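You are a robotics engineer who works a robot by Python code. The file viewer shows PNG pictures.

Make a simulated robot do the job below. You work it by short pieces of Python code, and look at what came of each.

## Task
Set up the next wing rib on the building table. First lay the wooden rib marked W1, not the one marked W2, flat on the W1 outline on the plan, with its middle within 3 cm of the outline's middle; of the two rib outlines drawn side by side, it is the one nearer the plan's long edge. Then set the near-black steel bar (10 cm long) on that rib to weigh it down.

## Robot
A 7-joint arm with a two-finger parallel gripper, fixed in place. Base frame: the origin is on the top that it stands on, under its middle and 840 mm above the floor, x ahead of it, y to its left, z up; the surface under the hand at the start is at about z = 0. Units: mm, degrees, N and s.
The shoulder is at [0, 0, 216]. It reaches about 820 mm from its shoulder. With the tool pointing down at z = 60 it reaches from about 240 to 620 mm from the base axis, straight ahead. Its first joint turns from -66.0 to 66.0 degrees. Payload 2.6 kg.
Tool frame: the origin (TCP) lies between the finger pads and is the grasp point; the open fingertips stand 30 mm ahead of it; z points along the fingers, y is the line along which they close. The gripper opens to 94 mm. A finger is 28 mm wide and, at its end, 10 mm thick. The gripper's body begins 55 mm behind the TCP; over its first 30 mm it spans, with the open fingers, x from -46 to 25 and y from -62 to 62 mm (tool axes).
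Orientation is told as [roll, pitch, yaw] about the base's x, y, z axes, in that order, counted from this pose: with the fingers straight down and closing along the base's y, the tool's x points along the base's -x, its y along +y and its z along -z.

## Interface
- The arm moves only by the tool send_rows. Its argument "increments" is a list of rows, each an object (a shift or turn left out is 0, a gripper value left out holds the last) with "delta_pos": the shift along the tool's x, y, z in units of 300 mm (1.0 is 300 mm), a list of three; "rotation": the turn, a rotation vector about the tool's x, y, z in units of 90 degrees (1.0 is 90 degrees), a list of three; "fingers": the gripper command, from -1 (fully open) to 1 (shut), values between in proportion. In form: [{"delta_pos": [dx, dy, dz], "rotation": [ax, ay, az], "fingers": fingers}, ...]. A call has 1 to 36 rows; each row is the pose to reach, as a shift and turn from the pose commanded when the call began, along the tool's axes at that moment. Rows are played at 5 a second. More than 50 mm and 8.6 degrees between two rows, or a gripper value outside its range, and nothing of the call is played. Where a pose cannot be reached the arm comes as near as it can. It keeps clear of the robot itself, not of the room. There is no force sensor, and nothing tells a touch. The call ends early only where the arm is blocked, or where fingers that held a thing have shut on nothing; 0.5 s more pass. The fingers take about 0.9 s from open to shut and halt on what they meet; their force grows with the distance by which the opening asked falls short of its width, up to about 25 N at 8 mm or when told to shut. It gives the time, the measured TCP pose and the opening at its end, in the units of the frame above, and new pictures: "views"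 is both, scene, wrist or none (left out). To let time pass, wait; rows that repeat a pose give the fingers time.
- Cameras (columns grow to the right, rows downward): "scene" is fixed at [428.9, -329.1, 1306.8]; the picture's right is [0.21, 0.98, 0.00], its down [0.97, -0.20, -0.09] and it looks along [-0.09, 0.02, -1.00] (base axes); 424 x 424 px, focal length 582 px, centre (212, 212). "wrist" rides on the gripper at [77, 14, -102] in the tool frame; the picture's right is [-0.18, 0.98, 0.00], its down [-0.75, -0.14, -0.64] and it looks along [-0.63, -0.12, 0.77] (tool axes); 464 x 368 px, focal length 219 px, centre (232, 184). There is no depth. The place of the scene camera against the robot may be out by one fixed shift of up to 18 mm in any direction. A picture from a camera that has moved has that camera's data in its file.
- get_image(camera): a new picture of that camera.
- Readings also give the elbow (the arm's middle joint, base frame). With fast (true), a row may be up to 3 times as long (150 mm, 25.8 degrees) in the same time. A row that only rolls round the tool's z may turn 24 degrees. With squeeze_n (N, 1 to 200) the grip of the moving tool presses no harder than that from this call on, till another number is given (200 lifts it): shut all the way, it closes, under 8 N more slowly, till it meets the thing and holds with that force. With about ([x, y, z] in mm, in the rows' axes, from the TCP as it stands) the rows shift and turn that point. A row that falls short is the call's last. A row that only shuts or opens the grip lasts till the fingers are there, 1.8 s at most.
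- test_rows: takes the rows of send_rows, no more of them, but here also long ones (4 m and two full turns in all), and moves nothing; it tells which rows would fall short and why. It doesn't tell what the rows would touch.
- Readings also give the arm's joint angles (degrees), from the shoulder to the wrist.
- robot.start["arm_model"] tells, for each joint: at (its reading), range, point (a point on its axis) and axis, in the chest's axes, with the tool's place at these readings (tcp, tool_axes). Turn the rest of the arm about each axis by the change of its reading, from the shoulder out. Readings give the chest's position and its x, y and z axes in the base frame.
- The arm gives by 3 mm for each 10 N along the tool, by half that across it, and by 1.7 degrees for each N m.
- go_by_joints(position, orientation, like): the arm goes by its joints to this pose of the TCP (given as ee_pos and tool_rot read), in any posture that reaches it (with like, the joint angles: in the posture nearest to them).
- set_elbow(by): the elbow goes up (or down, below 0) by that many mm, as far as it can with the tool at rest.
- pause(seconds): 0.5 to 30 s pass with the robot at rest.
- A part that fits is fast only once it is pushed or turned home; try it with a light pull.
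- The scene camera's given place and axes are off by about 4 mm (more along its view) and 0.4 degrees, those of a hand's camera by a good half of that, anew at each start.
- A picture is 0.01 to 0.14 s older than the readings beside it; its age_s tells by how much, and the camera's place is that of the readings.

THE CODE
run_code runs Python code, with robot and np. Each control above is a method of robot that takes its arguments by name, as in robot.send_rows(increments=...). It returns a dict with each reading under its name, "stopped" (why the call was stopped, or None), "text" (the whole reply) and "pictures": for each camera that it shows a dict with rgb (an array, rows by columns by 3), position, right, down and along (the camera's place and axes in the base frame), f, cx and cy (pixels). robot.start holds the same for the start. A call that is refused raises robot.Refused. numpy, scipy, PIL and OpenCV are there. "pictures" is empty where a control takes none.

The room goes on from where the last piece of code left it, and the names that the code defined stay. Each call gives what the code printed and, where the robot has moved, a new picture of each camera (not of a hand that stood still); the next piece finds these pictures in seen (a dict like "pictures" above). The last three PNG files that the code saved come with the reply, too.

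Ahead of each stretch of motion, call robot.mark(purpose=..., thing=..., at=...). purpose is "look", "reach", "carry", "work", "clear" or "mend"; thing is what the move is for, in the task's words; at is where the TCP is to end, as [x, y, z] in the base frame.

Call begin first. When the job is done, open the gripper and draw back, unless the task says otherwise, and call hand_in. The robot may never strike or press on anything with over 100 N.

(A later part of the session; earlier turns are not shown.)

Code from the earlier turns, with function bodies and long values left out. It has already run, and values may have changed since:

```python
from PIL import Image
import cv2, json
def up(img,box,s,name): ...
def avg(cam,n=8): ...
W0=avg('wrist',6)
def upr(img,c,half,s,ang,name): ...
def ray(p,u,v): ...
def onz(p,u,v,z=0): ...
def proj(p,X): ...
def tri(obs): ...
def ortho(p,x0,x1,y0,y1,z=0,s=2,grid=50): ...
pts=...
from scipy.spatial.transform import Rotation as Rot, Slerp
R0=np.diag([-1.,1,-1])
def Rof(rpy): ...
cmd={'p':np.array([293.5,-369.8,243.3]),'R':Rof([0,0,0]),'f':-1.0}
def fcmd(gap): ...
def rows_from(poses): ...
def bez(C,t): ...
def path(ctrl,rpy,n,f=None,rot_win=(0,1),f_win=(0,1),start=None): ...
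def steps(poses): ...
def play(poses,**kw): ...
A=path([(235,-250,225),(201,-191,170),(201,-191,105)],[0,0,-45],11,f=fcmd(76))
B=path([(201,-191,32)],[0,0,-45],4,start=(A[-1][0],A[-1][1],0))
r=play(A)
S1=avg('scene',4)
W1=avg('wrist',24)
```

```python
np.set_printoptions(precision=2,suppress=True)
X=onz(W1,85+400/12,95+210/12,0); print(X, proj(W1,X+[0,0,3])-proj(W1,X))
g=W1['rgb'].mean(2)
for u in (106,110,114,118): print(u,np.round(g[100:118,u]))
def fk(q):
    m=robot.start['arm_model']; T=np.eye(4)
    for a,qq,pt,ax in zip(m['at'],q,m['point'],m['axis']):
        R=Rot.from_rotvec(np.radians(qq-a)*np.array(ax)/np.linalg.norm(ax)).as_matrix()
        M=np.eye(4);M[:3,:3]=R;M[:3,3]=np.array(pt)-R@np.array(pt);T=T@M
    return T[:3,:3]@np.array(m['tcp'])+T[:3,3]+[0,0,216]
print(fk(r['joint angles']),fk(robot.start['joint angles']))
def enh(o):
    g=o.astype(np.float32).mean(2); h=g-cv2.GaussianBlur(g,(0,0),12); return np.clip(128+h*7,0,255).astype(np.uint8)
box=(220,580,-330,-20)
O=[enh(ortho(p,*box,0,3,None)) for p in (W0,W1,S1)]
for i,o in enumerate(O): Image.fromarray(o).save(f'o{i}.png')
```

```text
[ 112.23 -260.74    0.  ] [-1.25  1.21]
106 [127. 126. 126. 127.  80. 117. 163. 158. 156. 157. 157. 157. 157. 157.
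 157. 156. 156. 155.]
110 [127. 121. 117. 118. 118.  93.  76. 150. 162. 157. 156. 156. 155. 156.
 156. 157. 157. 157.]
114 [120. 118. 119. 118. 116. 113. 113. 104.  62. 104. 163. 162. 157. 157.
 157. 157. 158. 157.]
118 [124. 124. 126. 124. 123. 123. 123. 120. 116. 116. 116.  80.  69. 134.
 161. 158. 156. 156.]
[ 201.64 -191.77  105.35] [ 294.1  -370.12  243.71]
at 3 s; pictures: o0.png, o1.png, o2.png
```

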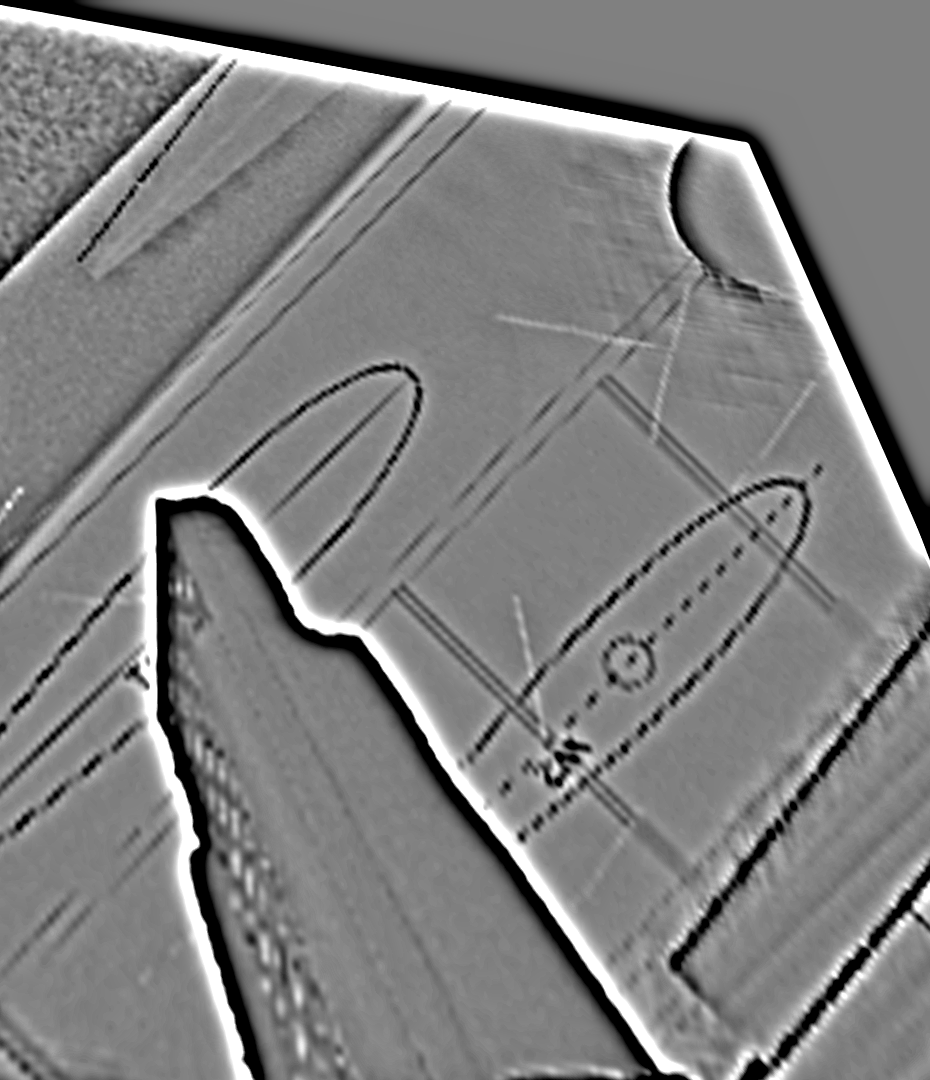

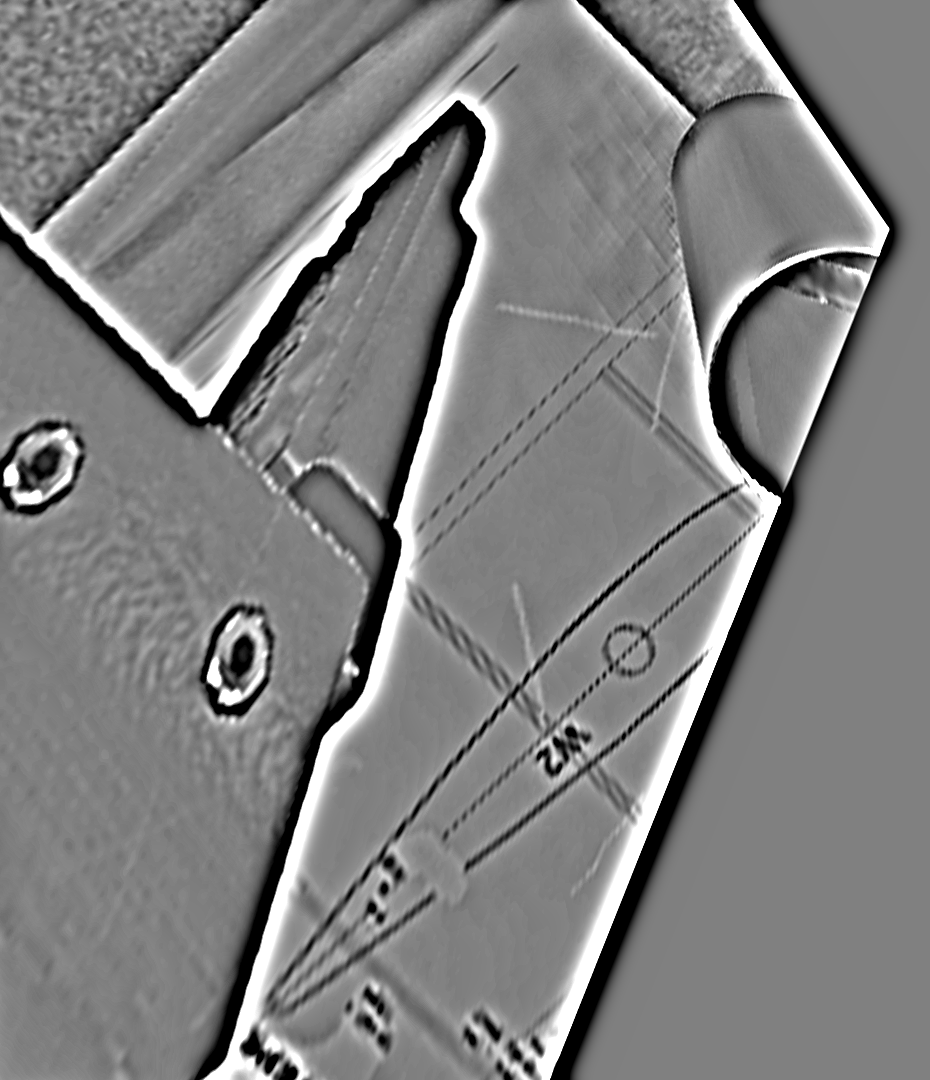

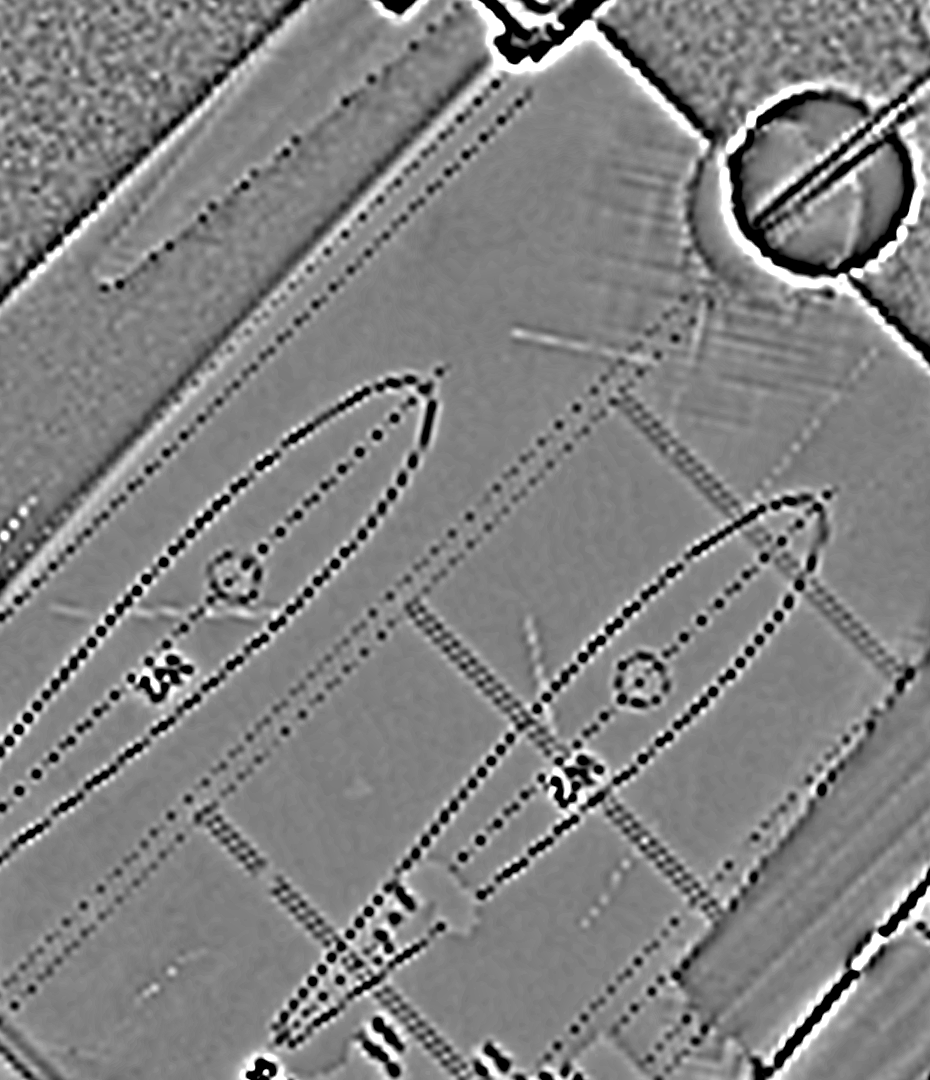

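```python
from scipy.optimize import least_squares
def o2px(p,c,rw,box,s=3,z=0): return tuple(proj(p,np.array([box[0]+rw/s,box[2]+c/s,z])))
cams={'W0':W0,'W1':W1,'S':S1}
obs=[] # (name, cam, u, v)
def add(n,cam,c,rw,box,s=3): obs.append((n,cam,*o2px(cams[cam],c,rw,box,s)))
for n,a,b,c in [('o2hole',(629,661),(629,650),(642,680)),('scr1',(498,318),(499,307),(512,332)),('scr2',(516,596),(515,585),(528,616)),
   ('w2txt',(563,762),(563,750),(575,780)),('jn',(604,379),(606,368),(618,396)),('scr3',(654,441),(655,430),None),('x1',(524,695),(522,684),(535,712)),
   ('nose',(411,371),None,(427,385)),('jn2',(398,589),None,(410,604)),('o2nose',(801,487),None,(818,503)),('o2tail',None,(270,1012),(281,1040))]:
    for cam,q in zip(('W0','W1','S'),(a,b,c)):
        if q: add(n,cam,*q,box)
obs+= [('tapeA','W1',175+6.7,81.3),('tapeA','S',195+50.5,100+35.3),('tapeB','W1',175+17.2,60.4),('tapeB','S',195+58.8,100+33.0)]
b2=(80,620,-500,0)
for n,a,c in [('t1',(37,704),(45,708)),('t2',(106,775),(114,782)),('t3',(81,800),(89,807)),('otail',(236,913),(240,922))]:
    add(n,'W0',*a,b2,2); add(n,'S',*c,b2,2)
def adj(p,t,w,local=True):
    B=np.stack([p['right'],p['down'],p['along']],1); q=dict(p)
    Bn=B@Rot.from_rotvec(np.radians(w)).as_matrix()
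    q['position']=p['position']+B@t; q['right'],q['down'],q['along']=Bn.T; return q
def solve(obs,zprior=3,heights={}):
    names=sorted({o[0] for o in obs}); wn=[k for k in cams if k!='S']
    X0={}
    for o in obs: X0.setdefault(o[0],onz(cams[o[1]],o[2],o[3],0)[:2])
    def unpack(x):
        C={'S':adj(cams['S'],x[1:4],x[4:7])}
        for i,k in enumerate(wn):
            e=x[13+6*i:19+6*i]; C[k]=adj(cams[k],x[7:10]+e[:3],x[10:13]+e[3:])
        off=13+6*len(wn)
        return C,{n:np.r_[x[off+2*i:off+2*i+2],x[0]+heights.get(n,0)] for i,n in enumerate(names)}
    def res(x):
        C,Pt=unpack(x)
        r=[(proj(C[c],Pt[n])-[u,v])/0.45 for n,c,u,v in obs]
        r+=[[x[0]/zprior],x[1:4]/10,x[4:7]/0.3,x[7:10]/1.6,x[10:13]/0.2]
        for i in range(len(wn)): r+=[x[13+6*i:16+6*i]/0.6,x[16+6*i:19+6*i]/0.15]
        return np.concatenate(r)
    s=least_squares(res,np.r_[np.zeros(13+6*len(wn)),np.concatenate([X0[n] for n in names])])
    sd=np.sqrt(np.diag(np.linalg.inv(s.jac.T@s.jac)))
    print('cost',s.cost,'z',s.x[0],sd[0],'scene',s.x[1:7],'mount',s.x[7:13],sd[7:13],'poses',s.x[13:13+6*len(wn)])
    return unpack(s.x)
C,Pt=solve(obs,5); C,Pt=solve(obs,0.5)
for k in ('rib nose','rib tail','rib hole'): print(k,onz(C['S'],*pts[k],3))
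for k in ('out nose','out tail','out hole'): print(k,onz(C['S'],*pts[k],0))
print('hole W1',onz(C['W1'],175+48,73.3,3),tri([(C['W1'],175+48,73.3),(C['S'],*pts['rib hole'])]))
print('tail',tri([(C['W0'],130+910/6,443/6),(C['S'],*pts['rib tail']),(C['W1'],750/3,641/3)]))
```

```text
cost 5.506309197359439 z -1.3362439885933337 2.3415674329455043 scene [-1.96 -3.95  1.1   0.06 -0.08 -0.25] mount [ 0.88 -0.64 -0.76  0.15  0.07  0.05] [1.37 1.44 1.45 0.15 0.17 0.16] poses [-0.12 -0.17 -0.11  0.08 -0.03  0.04  0.24  0.08  0.01  0.    0.07 -0.01]
cost 5.662221058126757 z -0.05896340907369084 0.49130727457220413 scene [-1.72 -4.24  2.54  0.06 -0.08 -0.24] mount [ 1.04 -0.24 -1.07  0.14  0.09  0.07] [1.34 1.24 1.33 0.15 0.16 0.16] poses [-0.09 -0.18 -0.13  0.09 -0.02  0.04  0.24  0.15 -0.03 -0.01  0.07 -0.  ]
rib nose [ 116.87 -108.7     3.  ]
rib tail [ 308.09 -298.69    3.  ]
rib hole [ 178.54 -170.32    3.  ]
out nose [ 340.12 -191.      0.  ]
out tail [ 535.32 -381.26    0.  ]
out hole [ 405.59 -253.51    0.  ]
hole W1 [ 178.57 -170.75    3.  ] (array([ 178.59, -170.5 ,    3.81]), [0.1, 0.1])
tail (array([ 307.3 , -299.07,    2.26]), [0.6, 0.8, 1.4])
at 3 s; pictures: none, as the robot has not moved
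```

```python
def tool_pt(p,rd,u,v,y):
    R=Rof(rd['tool_rot']);o,d=ray(p,u,v);o=R.T@(o-np.array(rd['ee_pos']));d=R.T@d
    return o+d*(y-o[1])/d[1]
for (u,v,s) in [(503,430,-1),(543,522,-1),(853,369,1),(855,470,1)]: print(tool_pt(C['W1'],r,u/3,v/3,s*77.2/2))
for (u,v,s) in [(469,437,-1),(513,527,-1),(892,361,1),(892,465,1)]: print(tool_pt(C['W0'],robot.start,u/3,v/3,s*93.9/2))
B=path([(199.4,-191.4,60),(199.4,-191.4,30.0)],[0,0,-44.8],6)
print(steps(B))
r=play(B)
W2=avg('wrist',8)
up(W2['rgb'],(100,0,364,240),5,'w.png')
print(fk(r['joint angles']))
```

```text
[ 15.94 -38.6   20.81]
[ -9.49 -38.6   21.45]
[ 5.22 38.6  43.07]
[-24.79  38.6   45.39]
[ 14.99 -46.95  23.27]
[-11.16 -46.95  24.42]
[ 8.98 46.95 37.19]
[-18.38  46.95  36.54]
[(5.0, 0.0), (13.7, 0.0), (18.8, 0.0), (18.8, 0.1), (13.7, 0.0), (5.0, 0.0)]
time: 4.2
ee_pos: [200.6, -192.6, 33.8]
tool_rot: [-0.2, 0.1, -45.0]
finger_gap: 76.8
joint angles: [39.8, 18.2, -4.0, 137.0, -5.1, 28.9, -7.9]
elbow: [90.6, -78.6, 503.3]
joints allow a turn about the tool's z of: [310.0, -180.0]
chest position: [0.3, 0.1, 215.6]
chest axes: [[1.0, 0.0, 0.0], [0.0, 1.0, 0.0], [0.0, 0.0, 1.0]]
[ 200.94 -192.24   32.24]
at 4 s; pictures: scene, wrist, w.png
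```

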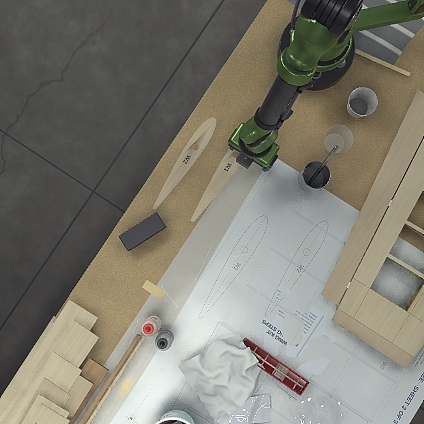

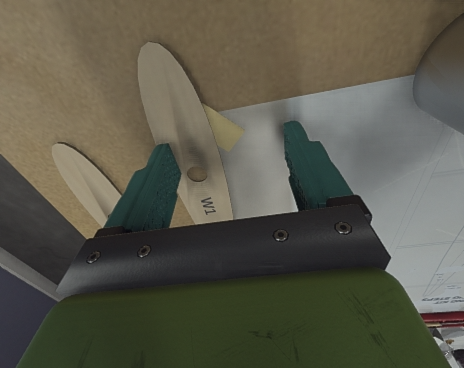

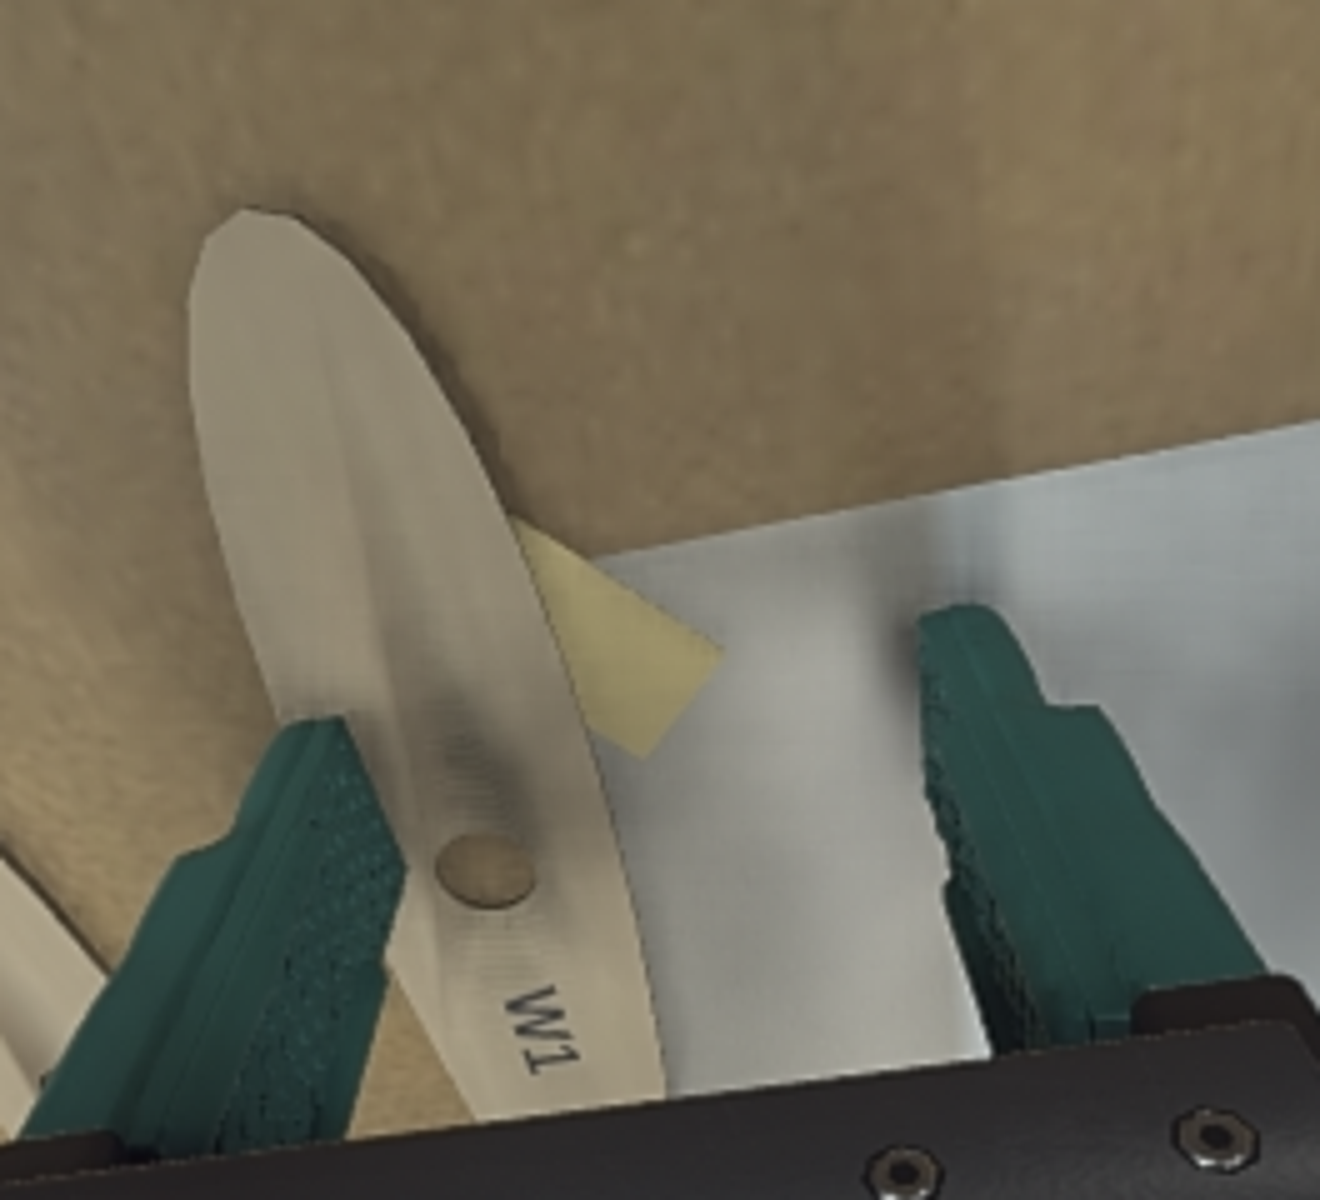

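```python
S2=avg('scene',6); W2=avg('wrist',10)
xS=[-1.72,-4.24,2.54,0.06,-0.08,-0.24]; xM=[1.04,-0.24,-1.07,0.14,0.09,0.07]
cS=lambda p: adj(p,np.array(xS[:3]),np.array(xS[3:]))
cW=lambda p: adj(p,np.array(xM[:3]),np.array(xM[3:]))
box=(80,380,-460,-80)
Image.fromarray(ortho(cS(S2),*box,3,3)).save('os.png')
Image.fromarray(ortho(cW(W2),*box,3,3)).save('ow.png')
d=np.abs(S2['rgb']-S1['rgb']).mean(2); Image.fromarray(np.clip(d*6,0,255).astype(np.uint8)).resize((848,848)).save('d.png')
```

```text
at 4 s; pictures: os.png, ow.png, d.png
```

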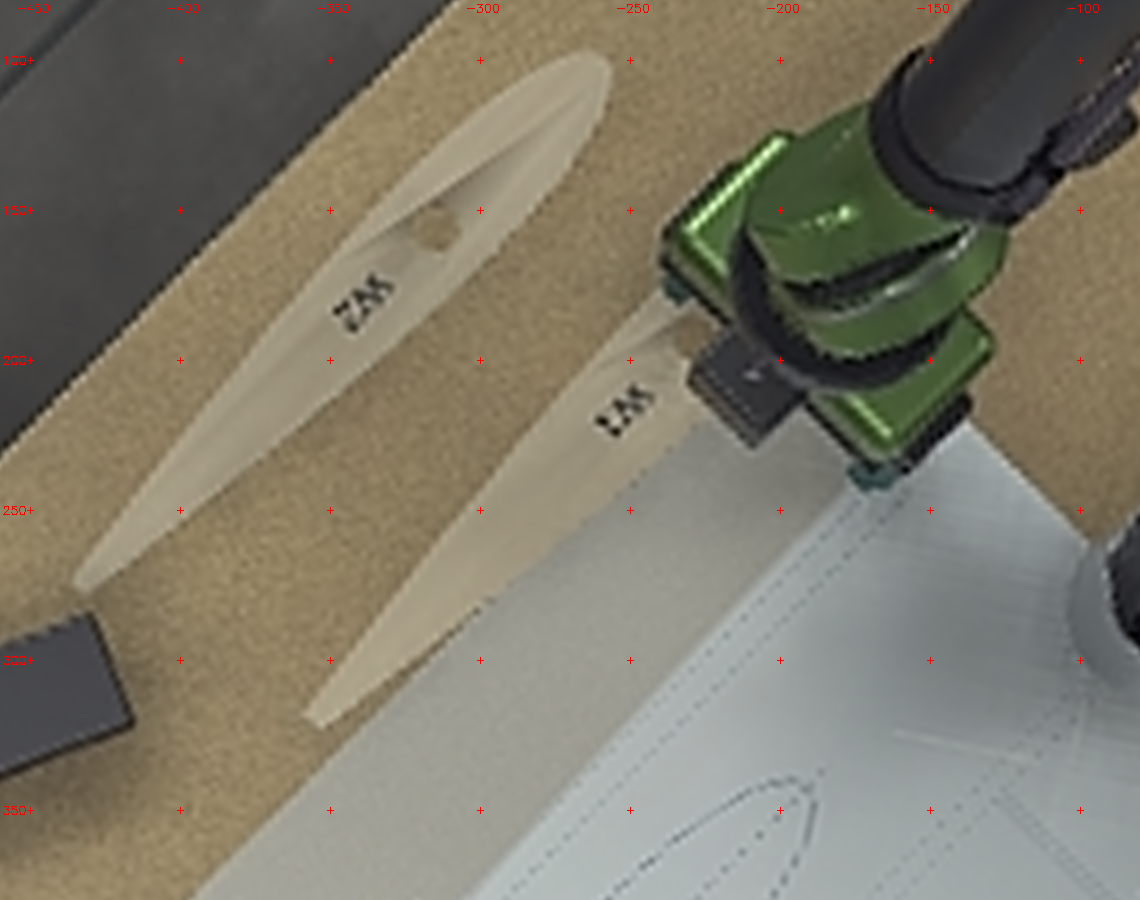

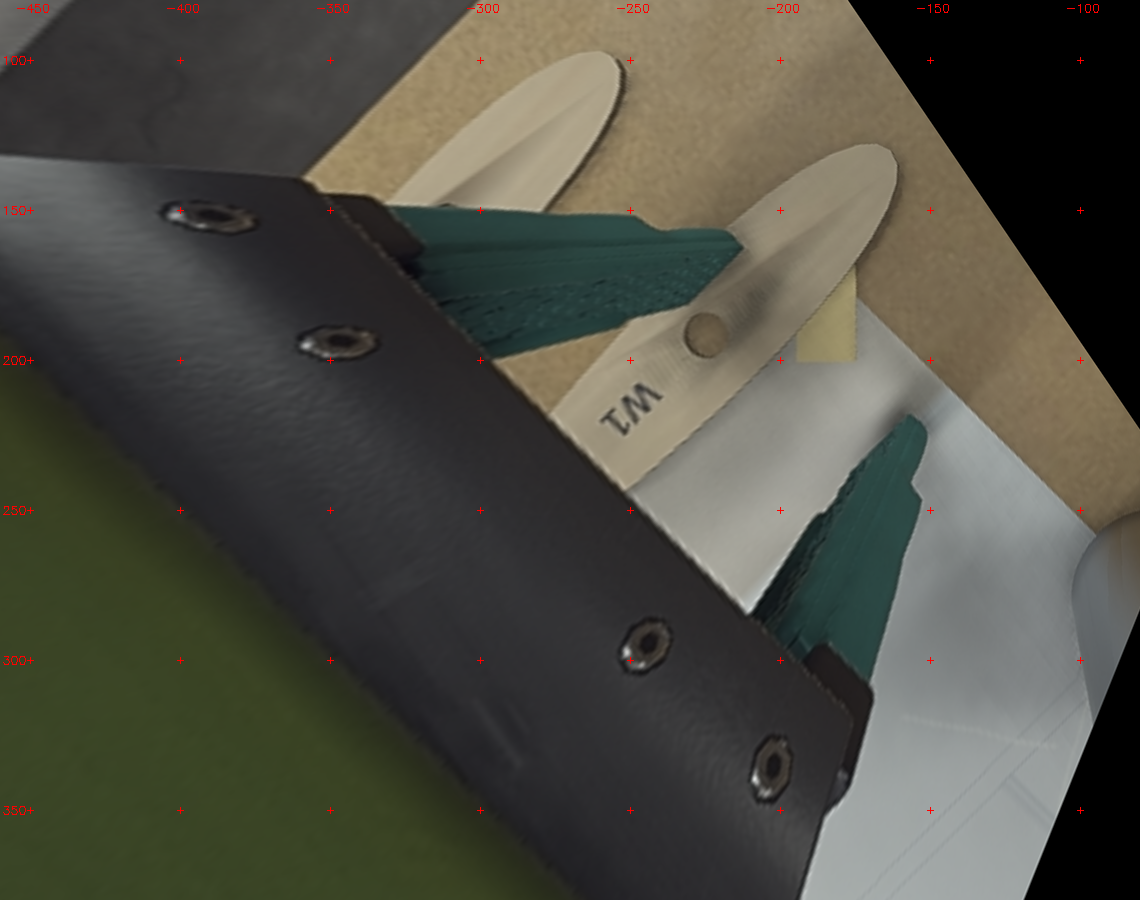

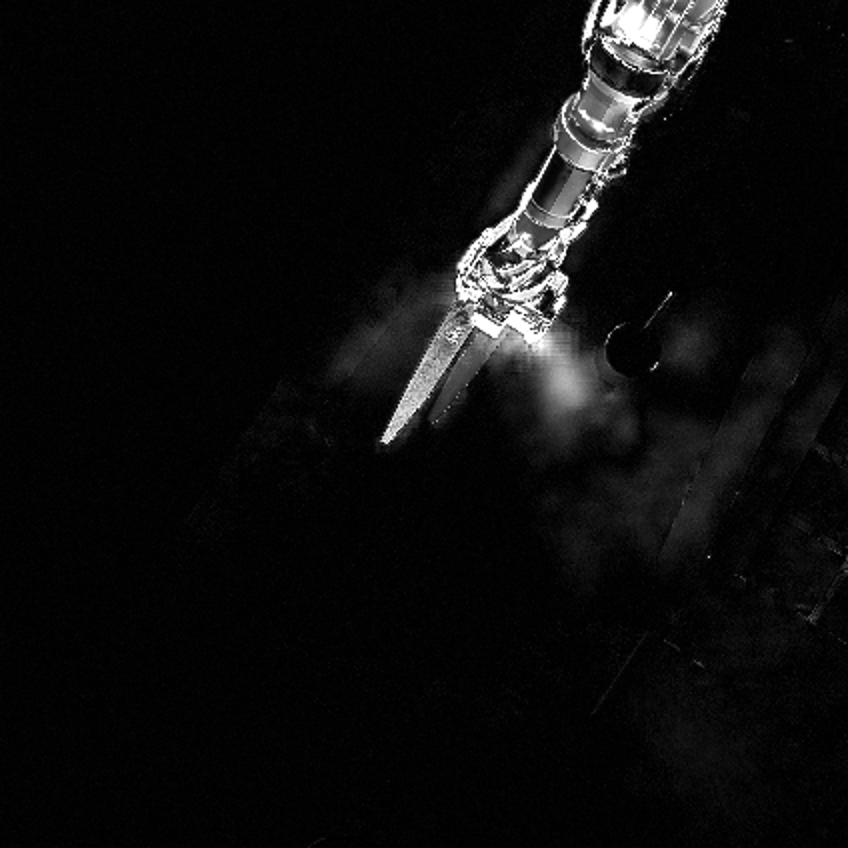

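```python
G=np.array([212.3,-245.2,29.3])
robot.mark(purpose='mend',thing='wooden rib marked W1',at=[213,-246,30.5])
B=path([(199.4,-191.4,62),(G[0],G[1],62),G],[0,0,-44.9],8)
print(steps(B))
r=play(B)
print(fk(r['joint angles']))
S3=avg('scene',4); W3=avg('wrist',10)
Image.fromarray(ortho(cW(W3),*box,3,3)).save('ow.png')
up(W3['rgb'],(100,0,364,240),5,'w.png')
```

```text
[(3.1, 0.0), (8.9, 0.0), (13.2, 0.0), (15.6, 0.0), (15.6, 0.0), (13.2, 0.0), (8.9, 0.0), (3.1, 0.0)]
time: 6.0
ee_pos: [213.8, -245.4, 30.9]
tool_rot: [-0.1, 0.1, -45.0]
finger_gap: 77.1
joint angles: [44.8, 24.0, -4.6, 127.1, -5.0, 33.6, -15.7]
elbow: [106.5, -110.2, 489.3]
joints allow a turn about the tool's z of: [310.0, -170.0]
chest position: [0.3, 0.1, 215.6]
chest axes: [[1.0, 0.0, 0.0], [0.0, 1.0, 0.0], [0.0, 0.0, 1.0]]
[ 213.69 -245.77   30.31]
at 6 s; pictures: scene, wrist, ow.png, w.png
```

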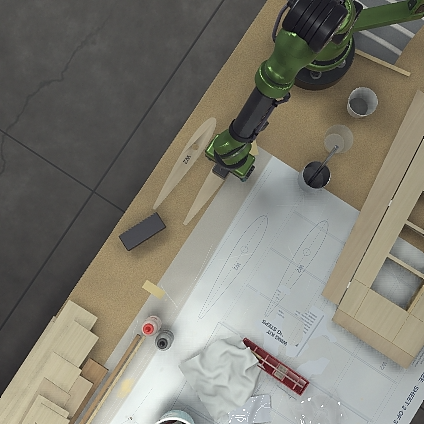

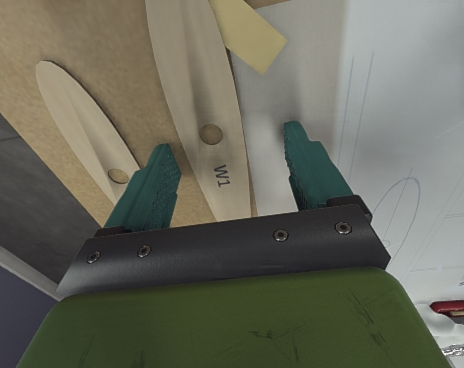

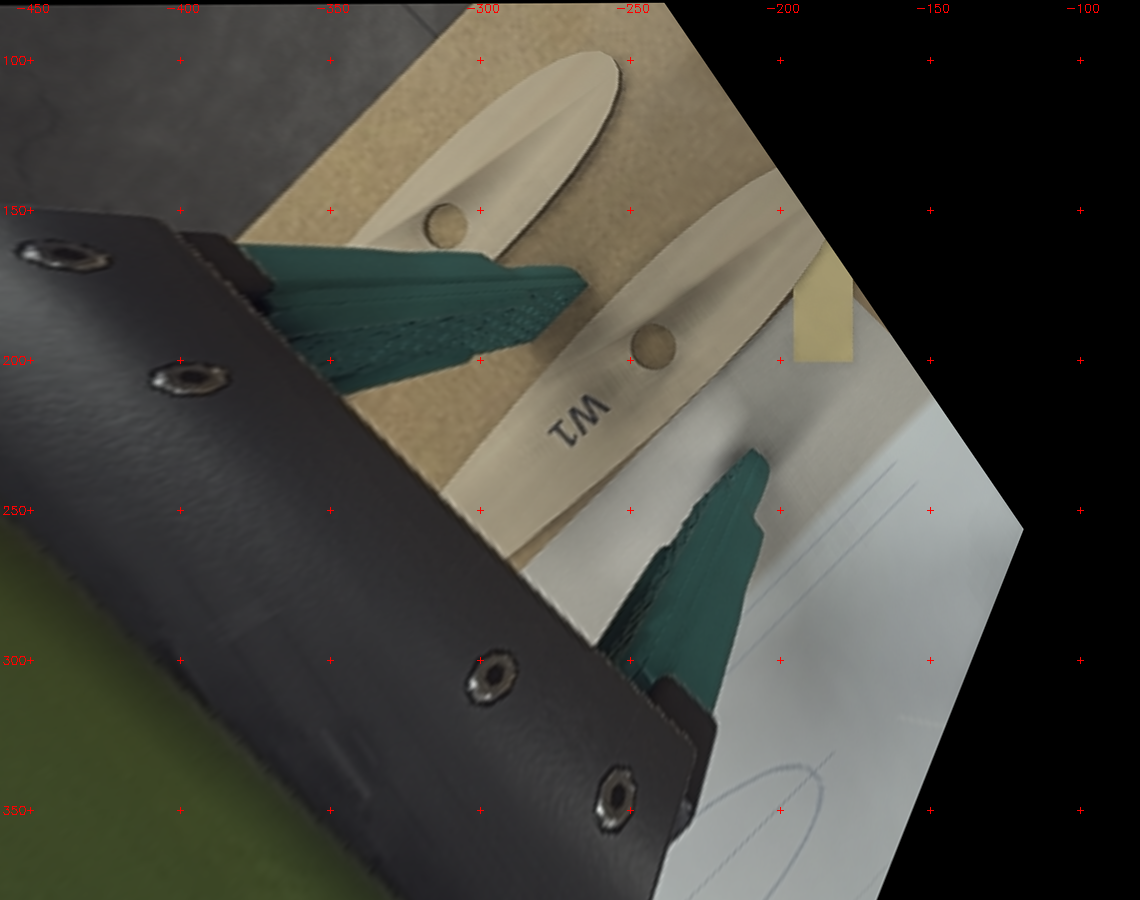

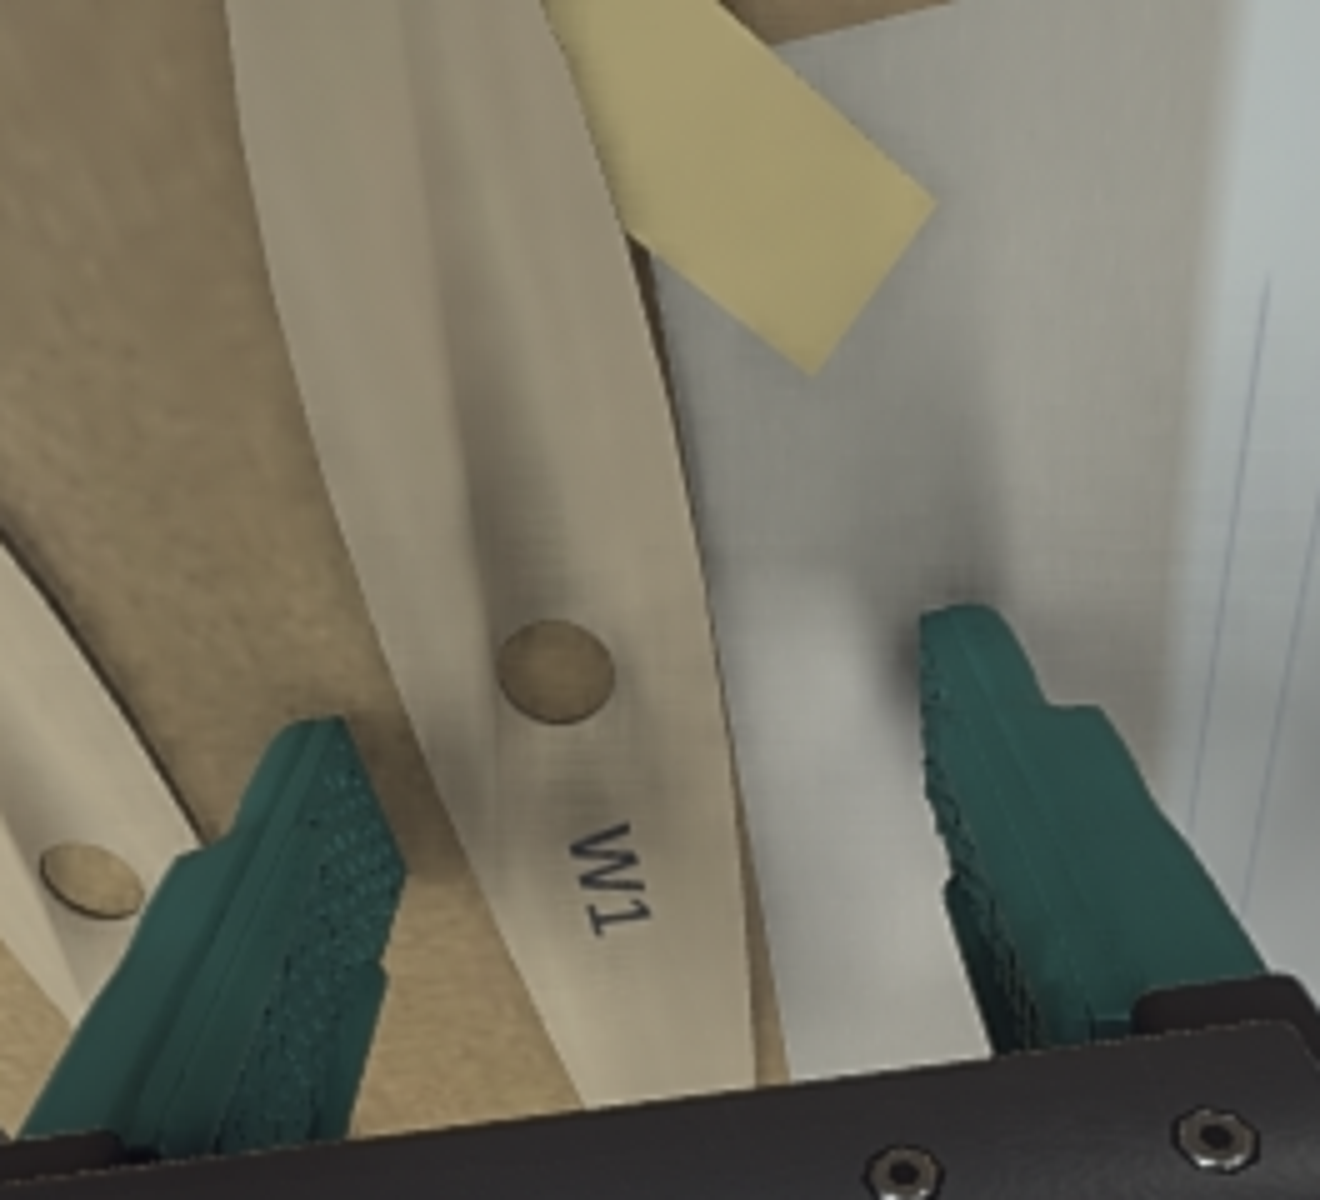

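```python
nv=np.array([.7071,.7071,0]); av=np.array([.7071,-.7071,0])
G2=G-9*nv+10*av
robot.mark(purpose='reach',thing='wooden rib marked W1',at=[float(G2[0]),float(G2[1]),30.5])
B=path([G2],[0,0,-44.9],3,f=fcmd(60))
B.append((B[-1][0],B[-1][1],1.0))
r=play(B,squeeze_n=12)
print(fk(r['joint angles']))
rG=r
S4=avg('scene',4); W4=avg('wrist',10)
Image.fromarray(ortho(cW(W4),*box,3,3)).save('ow.png')
Image.fromarray(ortho(cS(S4),*box,3,3)).save('os.png')
up(W4['rgb'],(100,0,364,240),5,'w.png')
```

```text
time: 8.6
ee_pos: [213.9, -258.7, 29.9]
tool_rot: [0.0, 0.0, -44.6]
finger_gap: 41.2
joint angles: [46.5, 25.2, -4.5, 124.9, -5.1, 34.8, -18.0]
elbow: [108.6, -113.1, 483.3]
joints allow a turn about the tool's z of: [310.0, -170.0]
chest position: [0.3, 0.1, 215.6]
chest axes: [[1.0, 0.0, 0.0], [0.0, 1.0, 0.0], [0.0, 0.0, 1.0]]
[ 213.6  -259.03   30.16]
at 9 s; pictures: scene, wrist, ow.png, os.png, w.png
```

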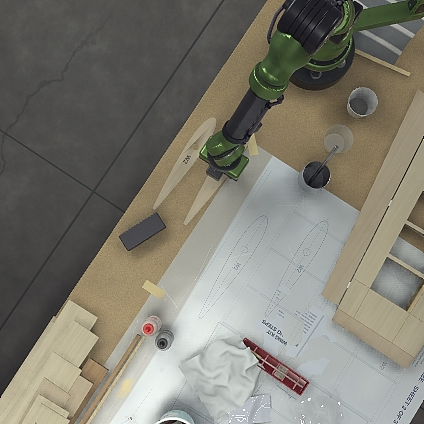

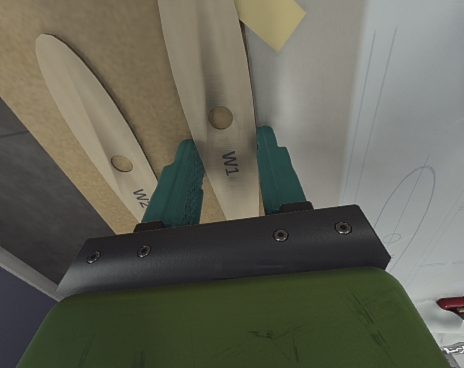

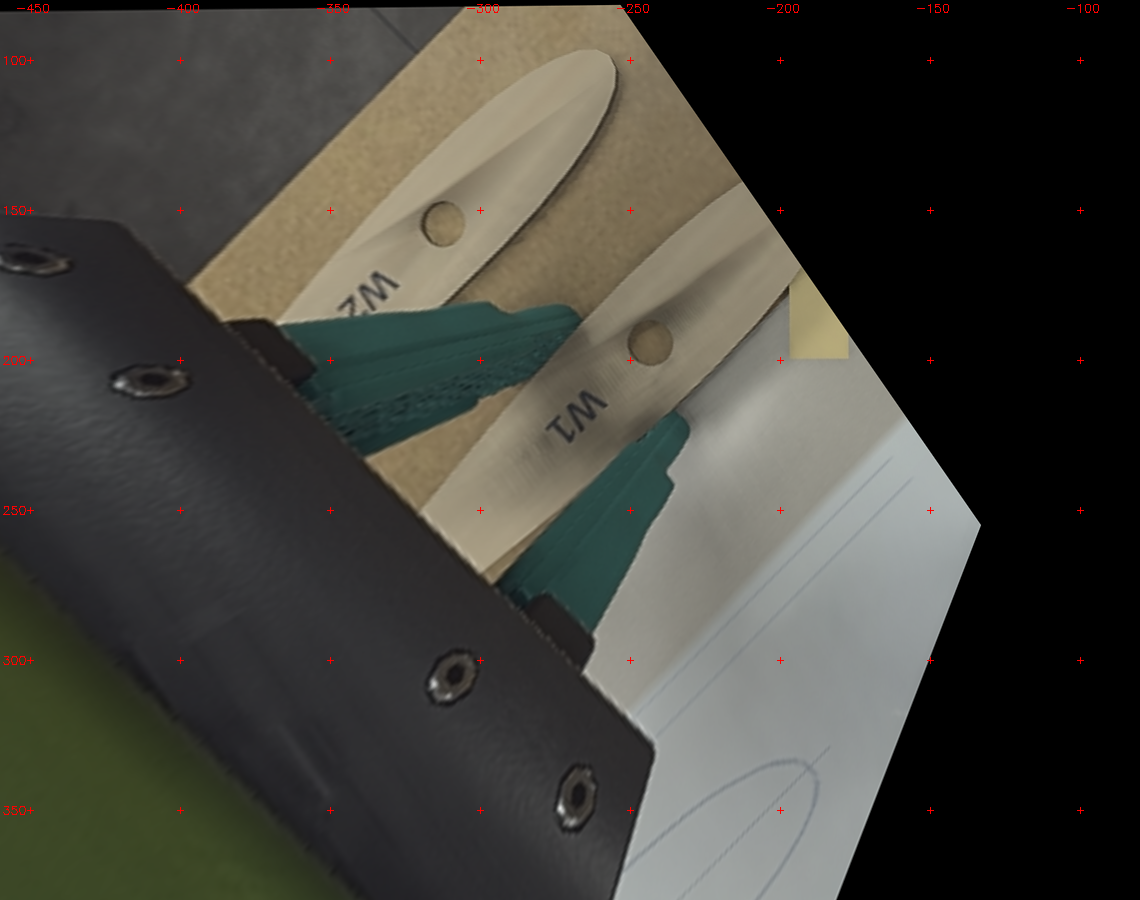

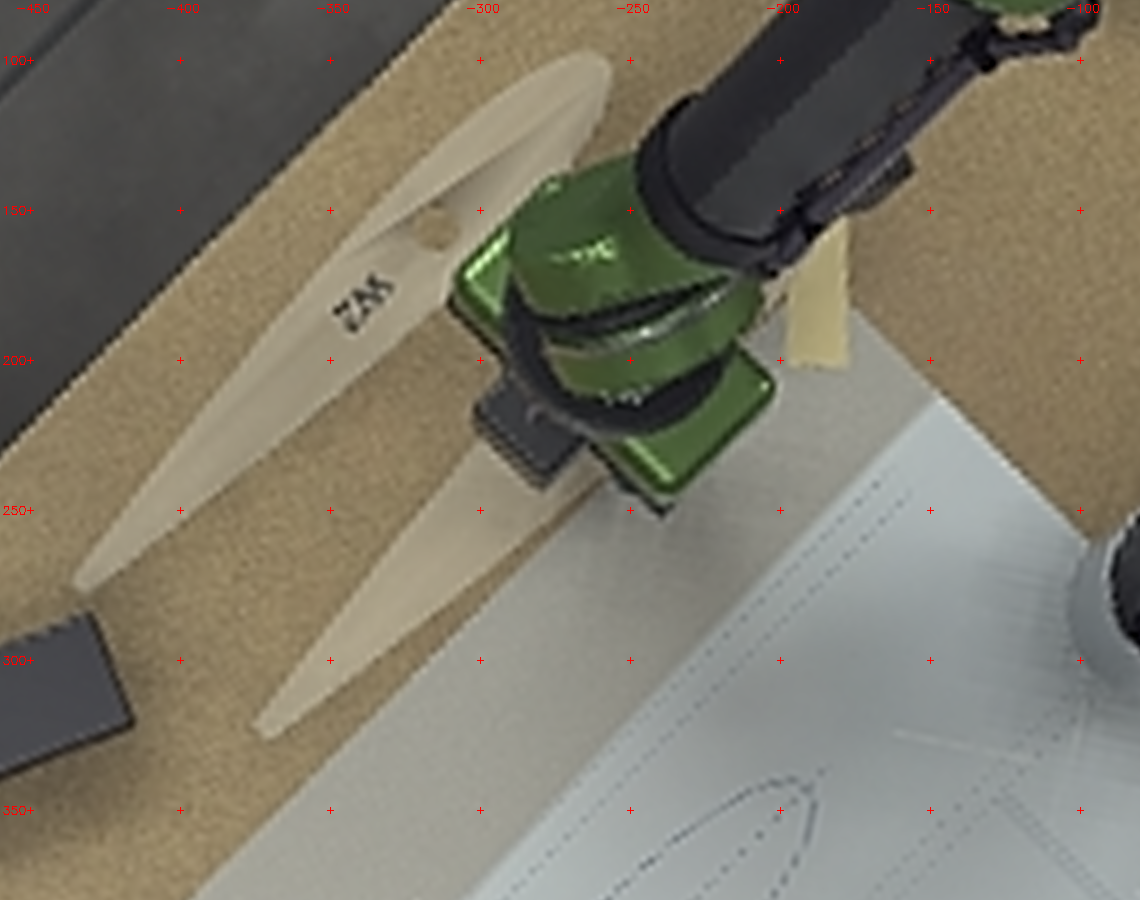

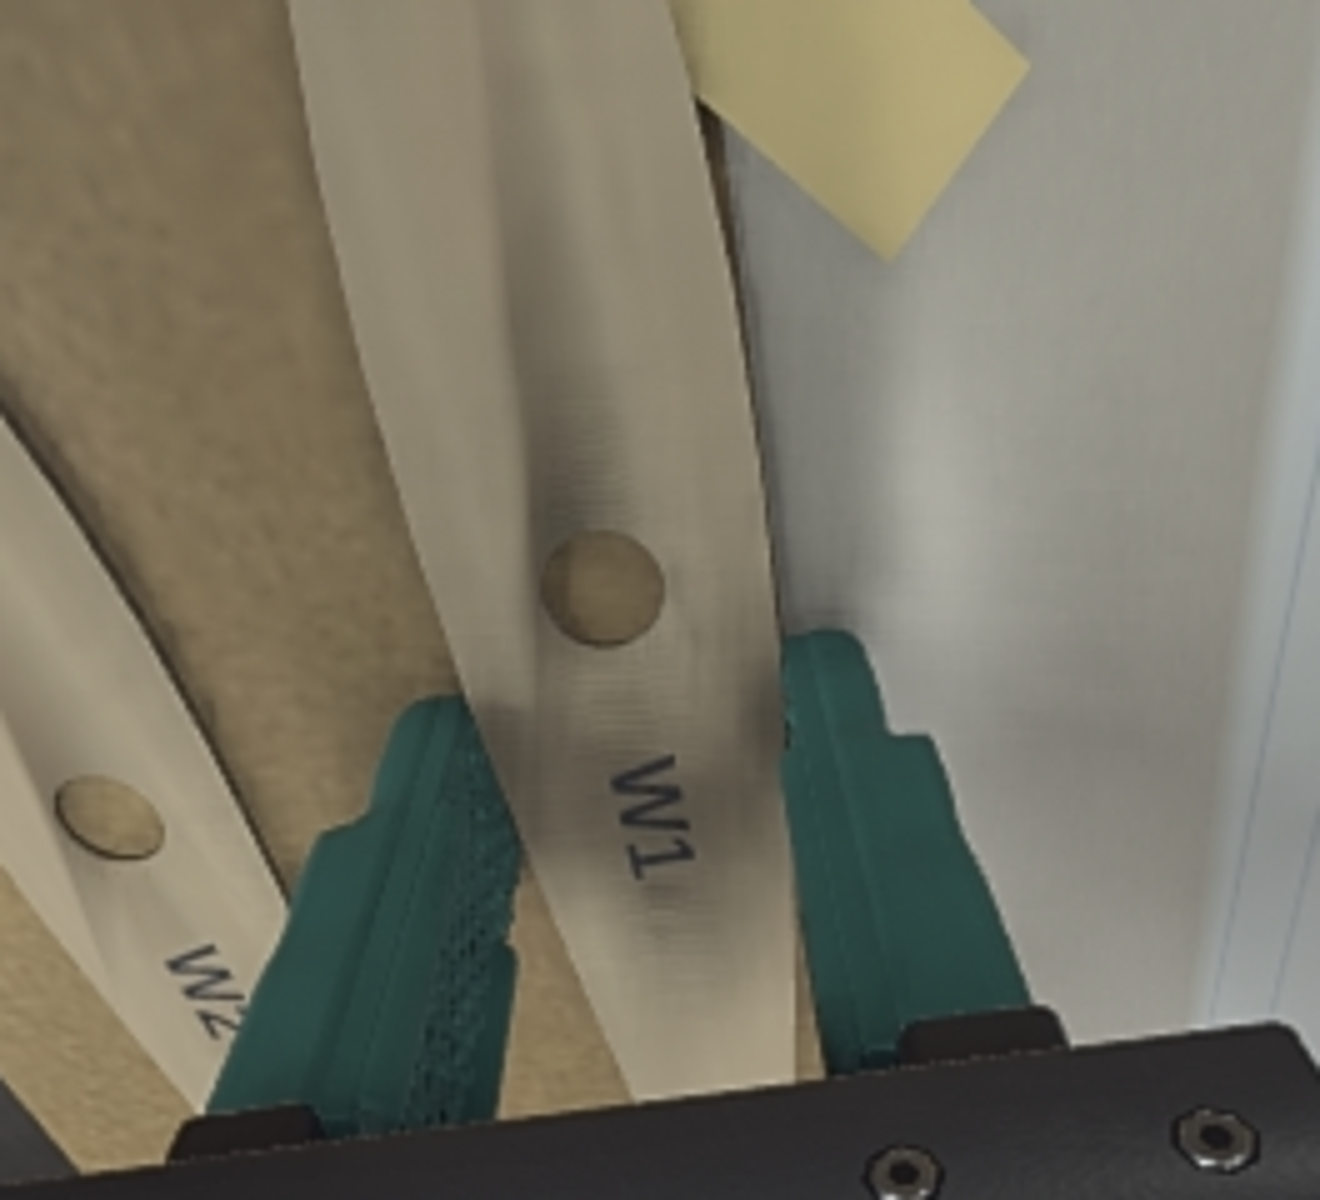

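```python
T=np.array([424.3,-268.3,29.5])
robot.mark(purpose='carry',thing='wooden rib marked W1',at=[425,-269,30.5])
B=path([(G2[0],G2[1],100),(G2[0]+30,G2[1],95),(T[0],T[1],105),(T[0],T[1],42)],[0,0,-44.35],13)
print(steps(B))
r=play(B)
print(fk(r['joint angles']))
S5=avg('scene',4); W5=avg('wrist',10)
box2=(300,580,-420,-140)
Image.fromarray(np.hstack([ortho(cW(W5),*box2,0,2.5),ortho(cW(W5),*box2,15.7,2.5)])).save('ow.png')
Image.fromarray(ortho(cS(S5),*box2,15.7,3)).save('os.png')
up(W5['rgb'],(100,0,364,240),5,'w.png')
```

```text
[(3.9, 0.0), (11.5, 0.0), (18.4, 0.0), (23.9, 0.0), (28.6, 0.1), (31.5, 0.1), (32.5, 0.1), (31.5, 0.1), (28.7, 0.1), (24.2, 0.0), (18.3, 0.0), (11.4, 0.0), (3.9, 0.0)]
time: 11.7
ee_pos: [425.5, -267.7, 42.1]
tool_rot: [-0.1, 0.1, -44.1]
finger_gap: 41.1
joint angles: [31.3, 45.9, -1.3, 82.1, -15.3, 61.1, -5.1]
elbow: [207.7, -124.5, 412.7]
joints allow a turn about the tool's z of: [260.0, -190.0]
chest position: [0.3, 0.1, 215.6]
chest axes: [[1.0, 0.0, 0.0], [0.0, 1.0, 0.0], [0.0, 0.0, 1.0]]
[ 425.49 -267.54   42.93]
at 12 s; pictures: scene, wrist, ow.png, os.png, w.png
```

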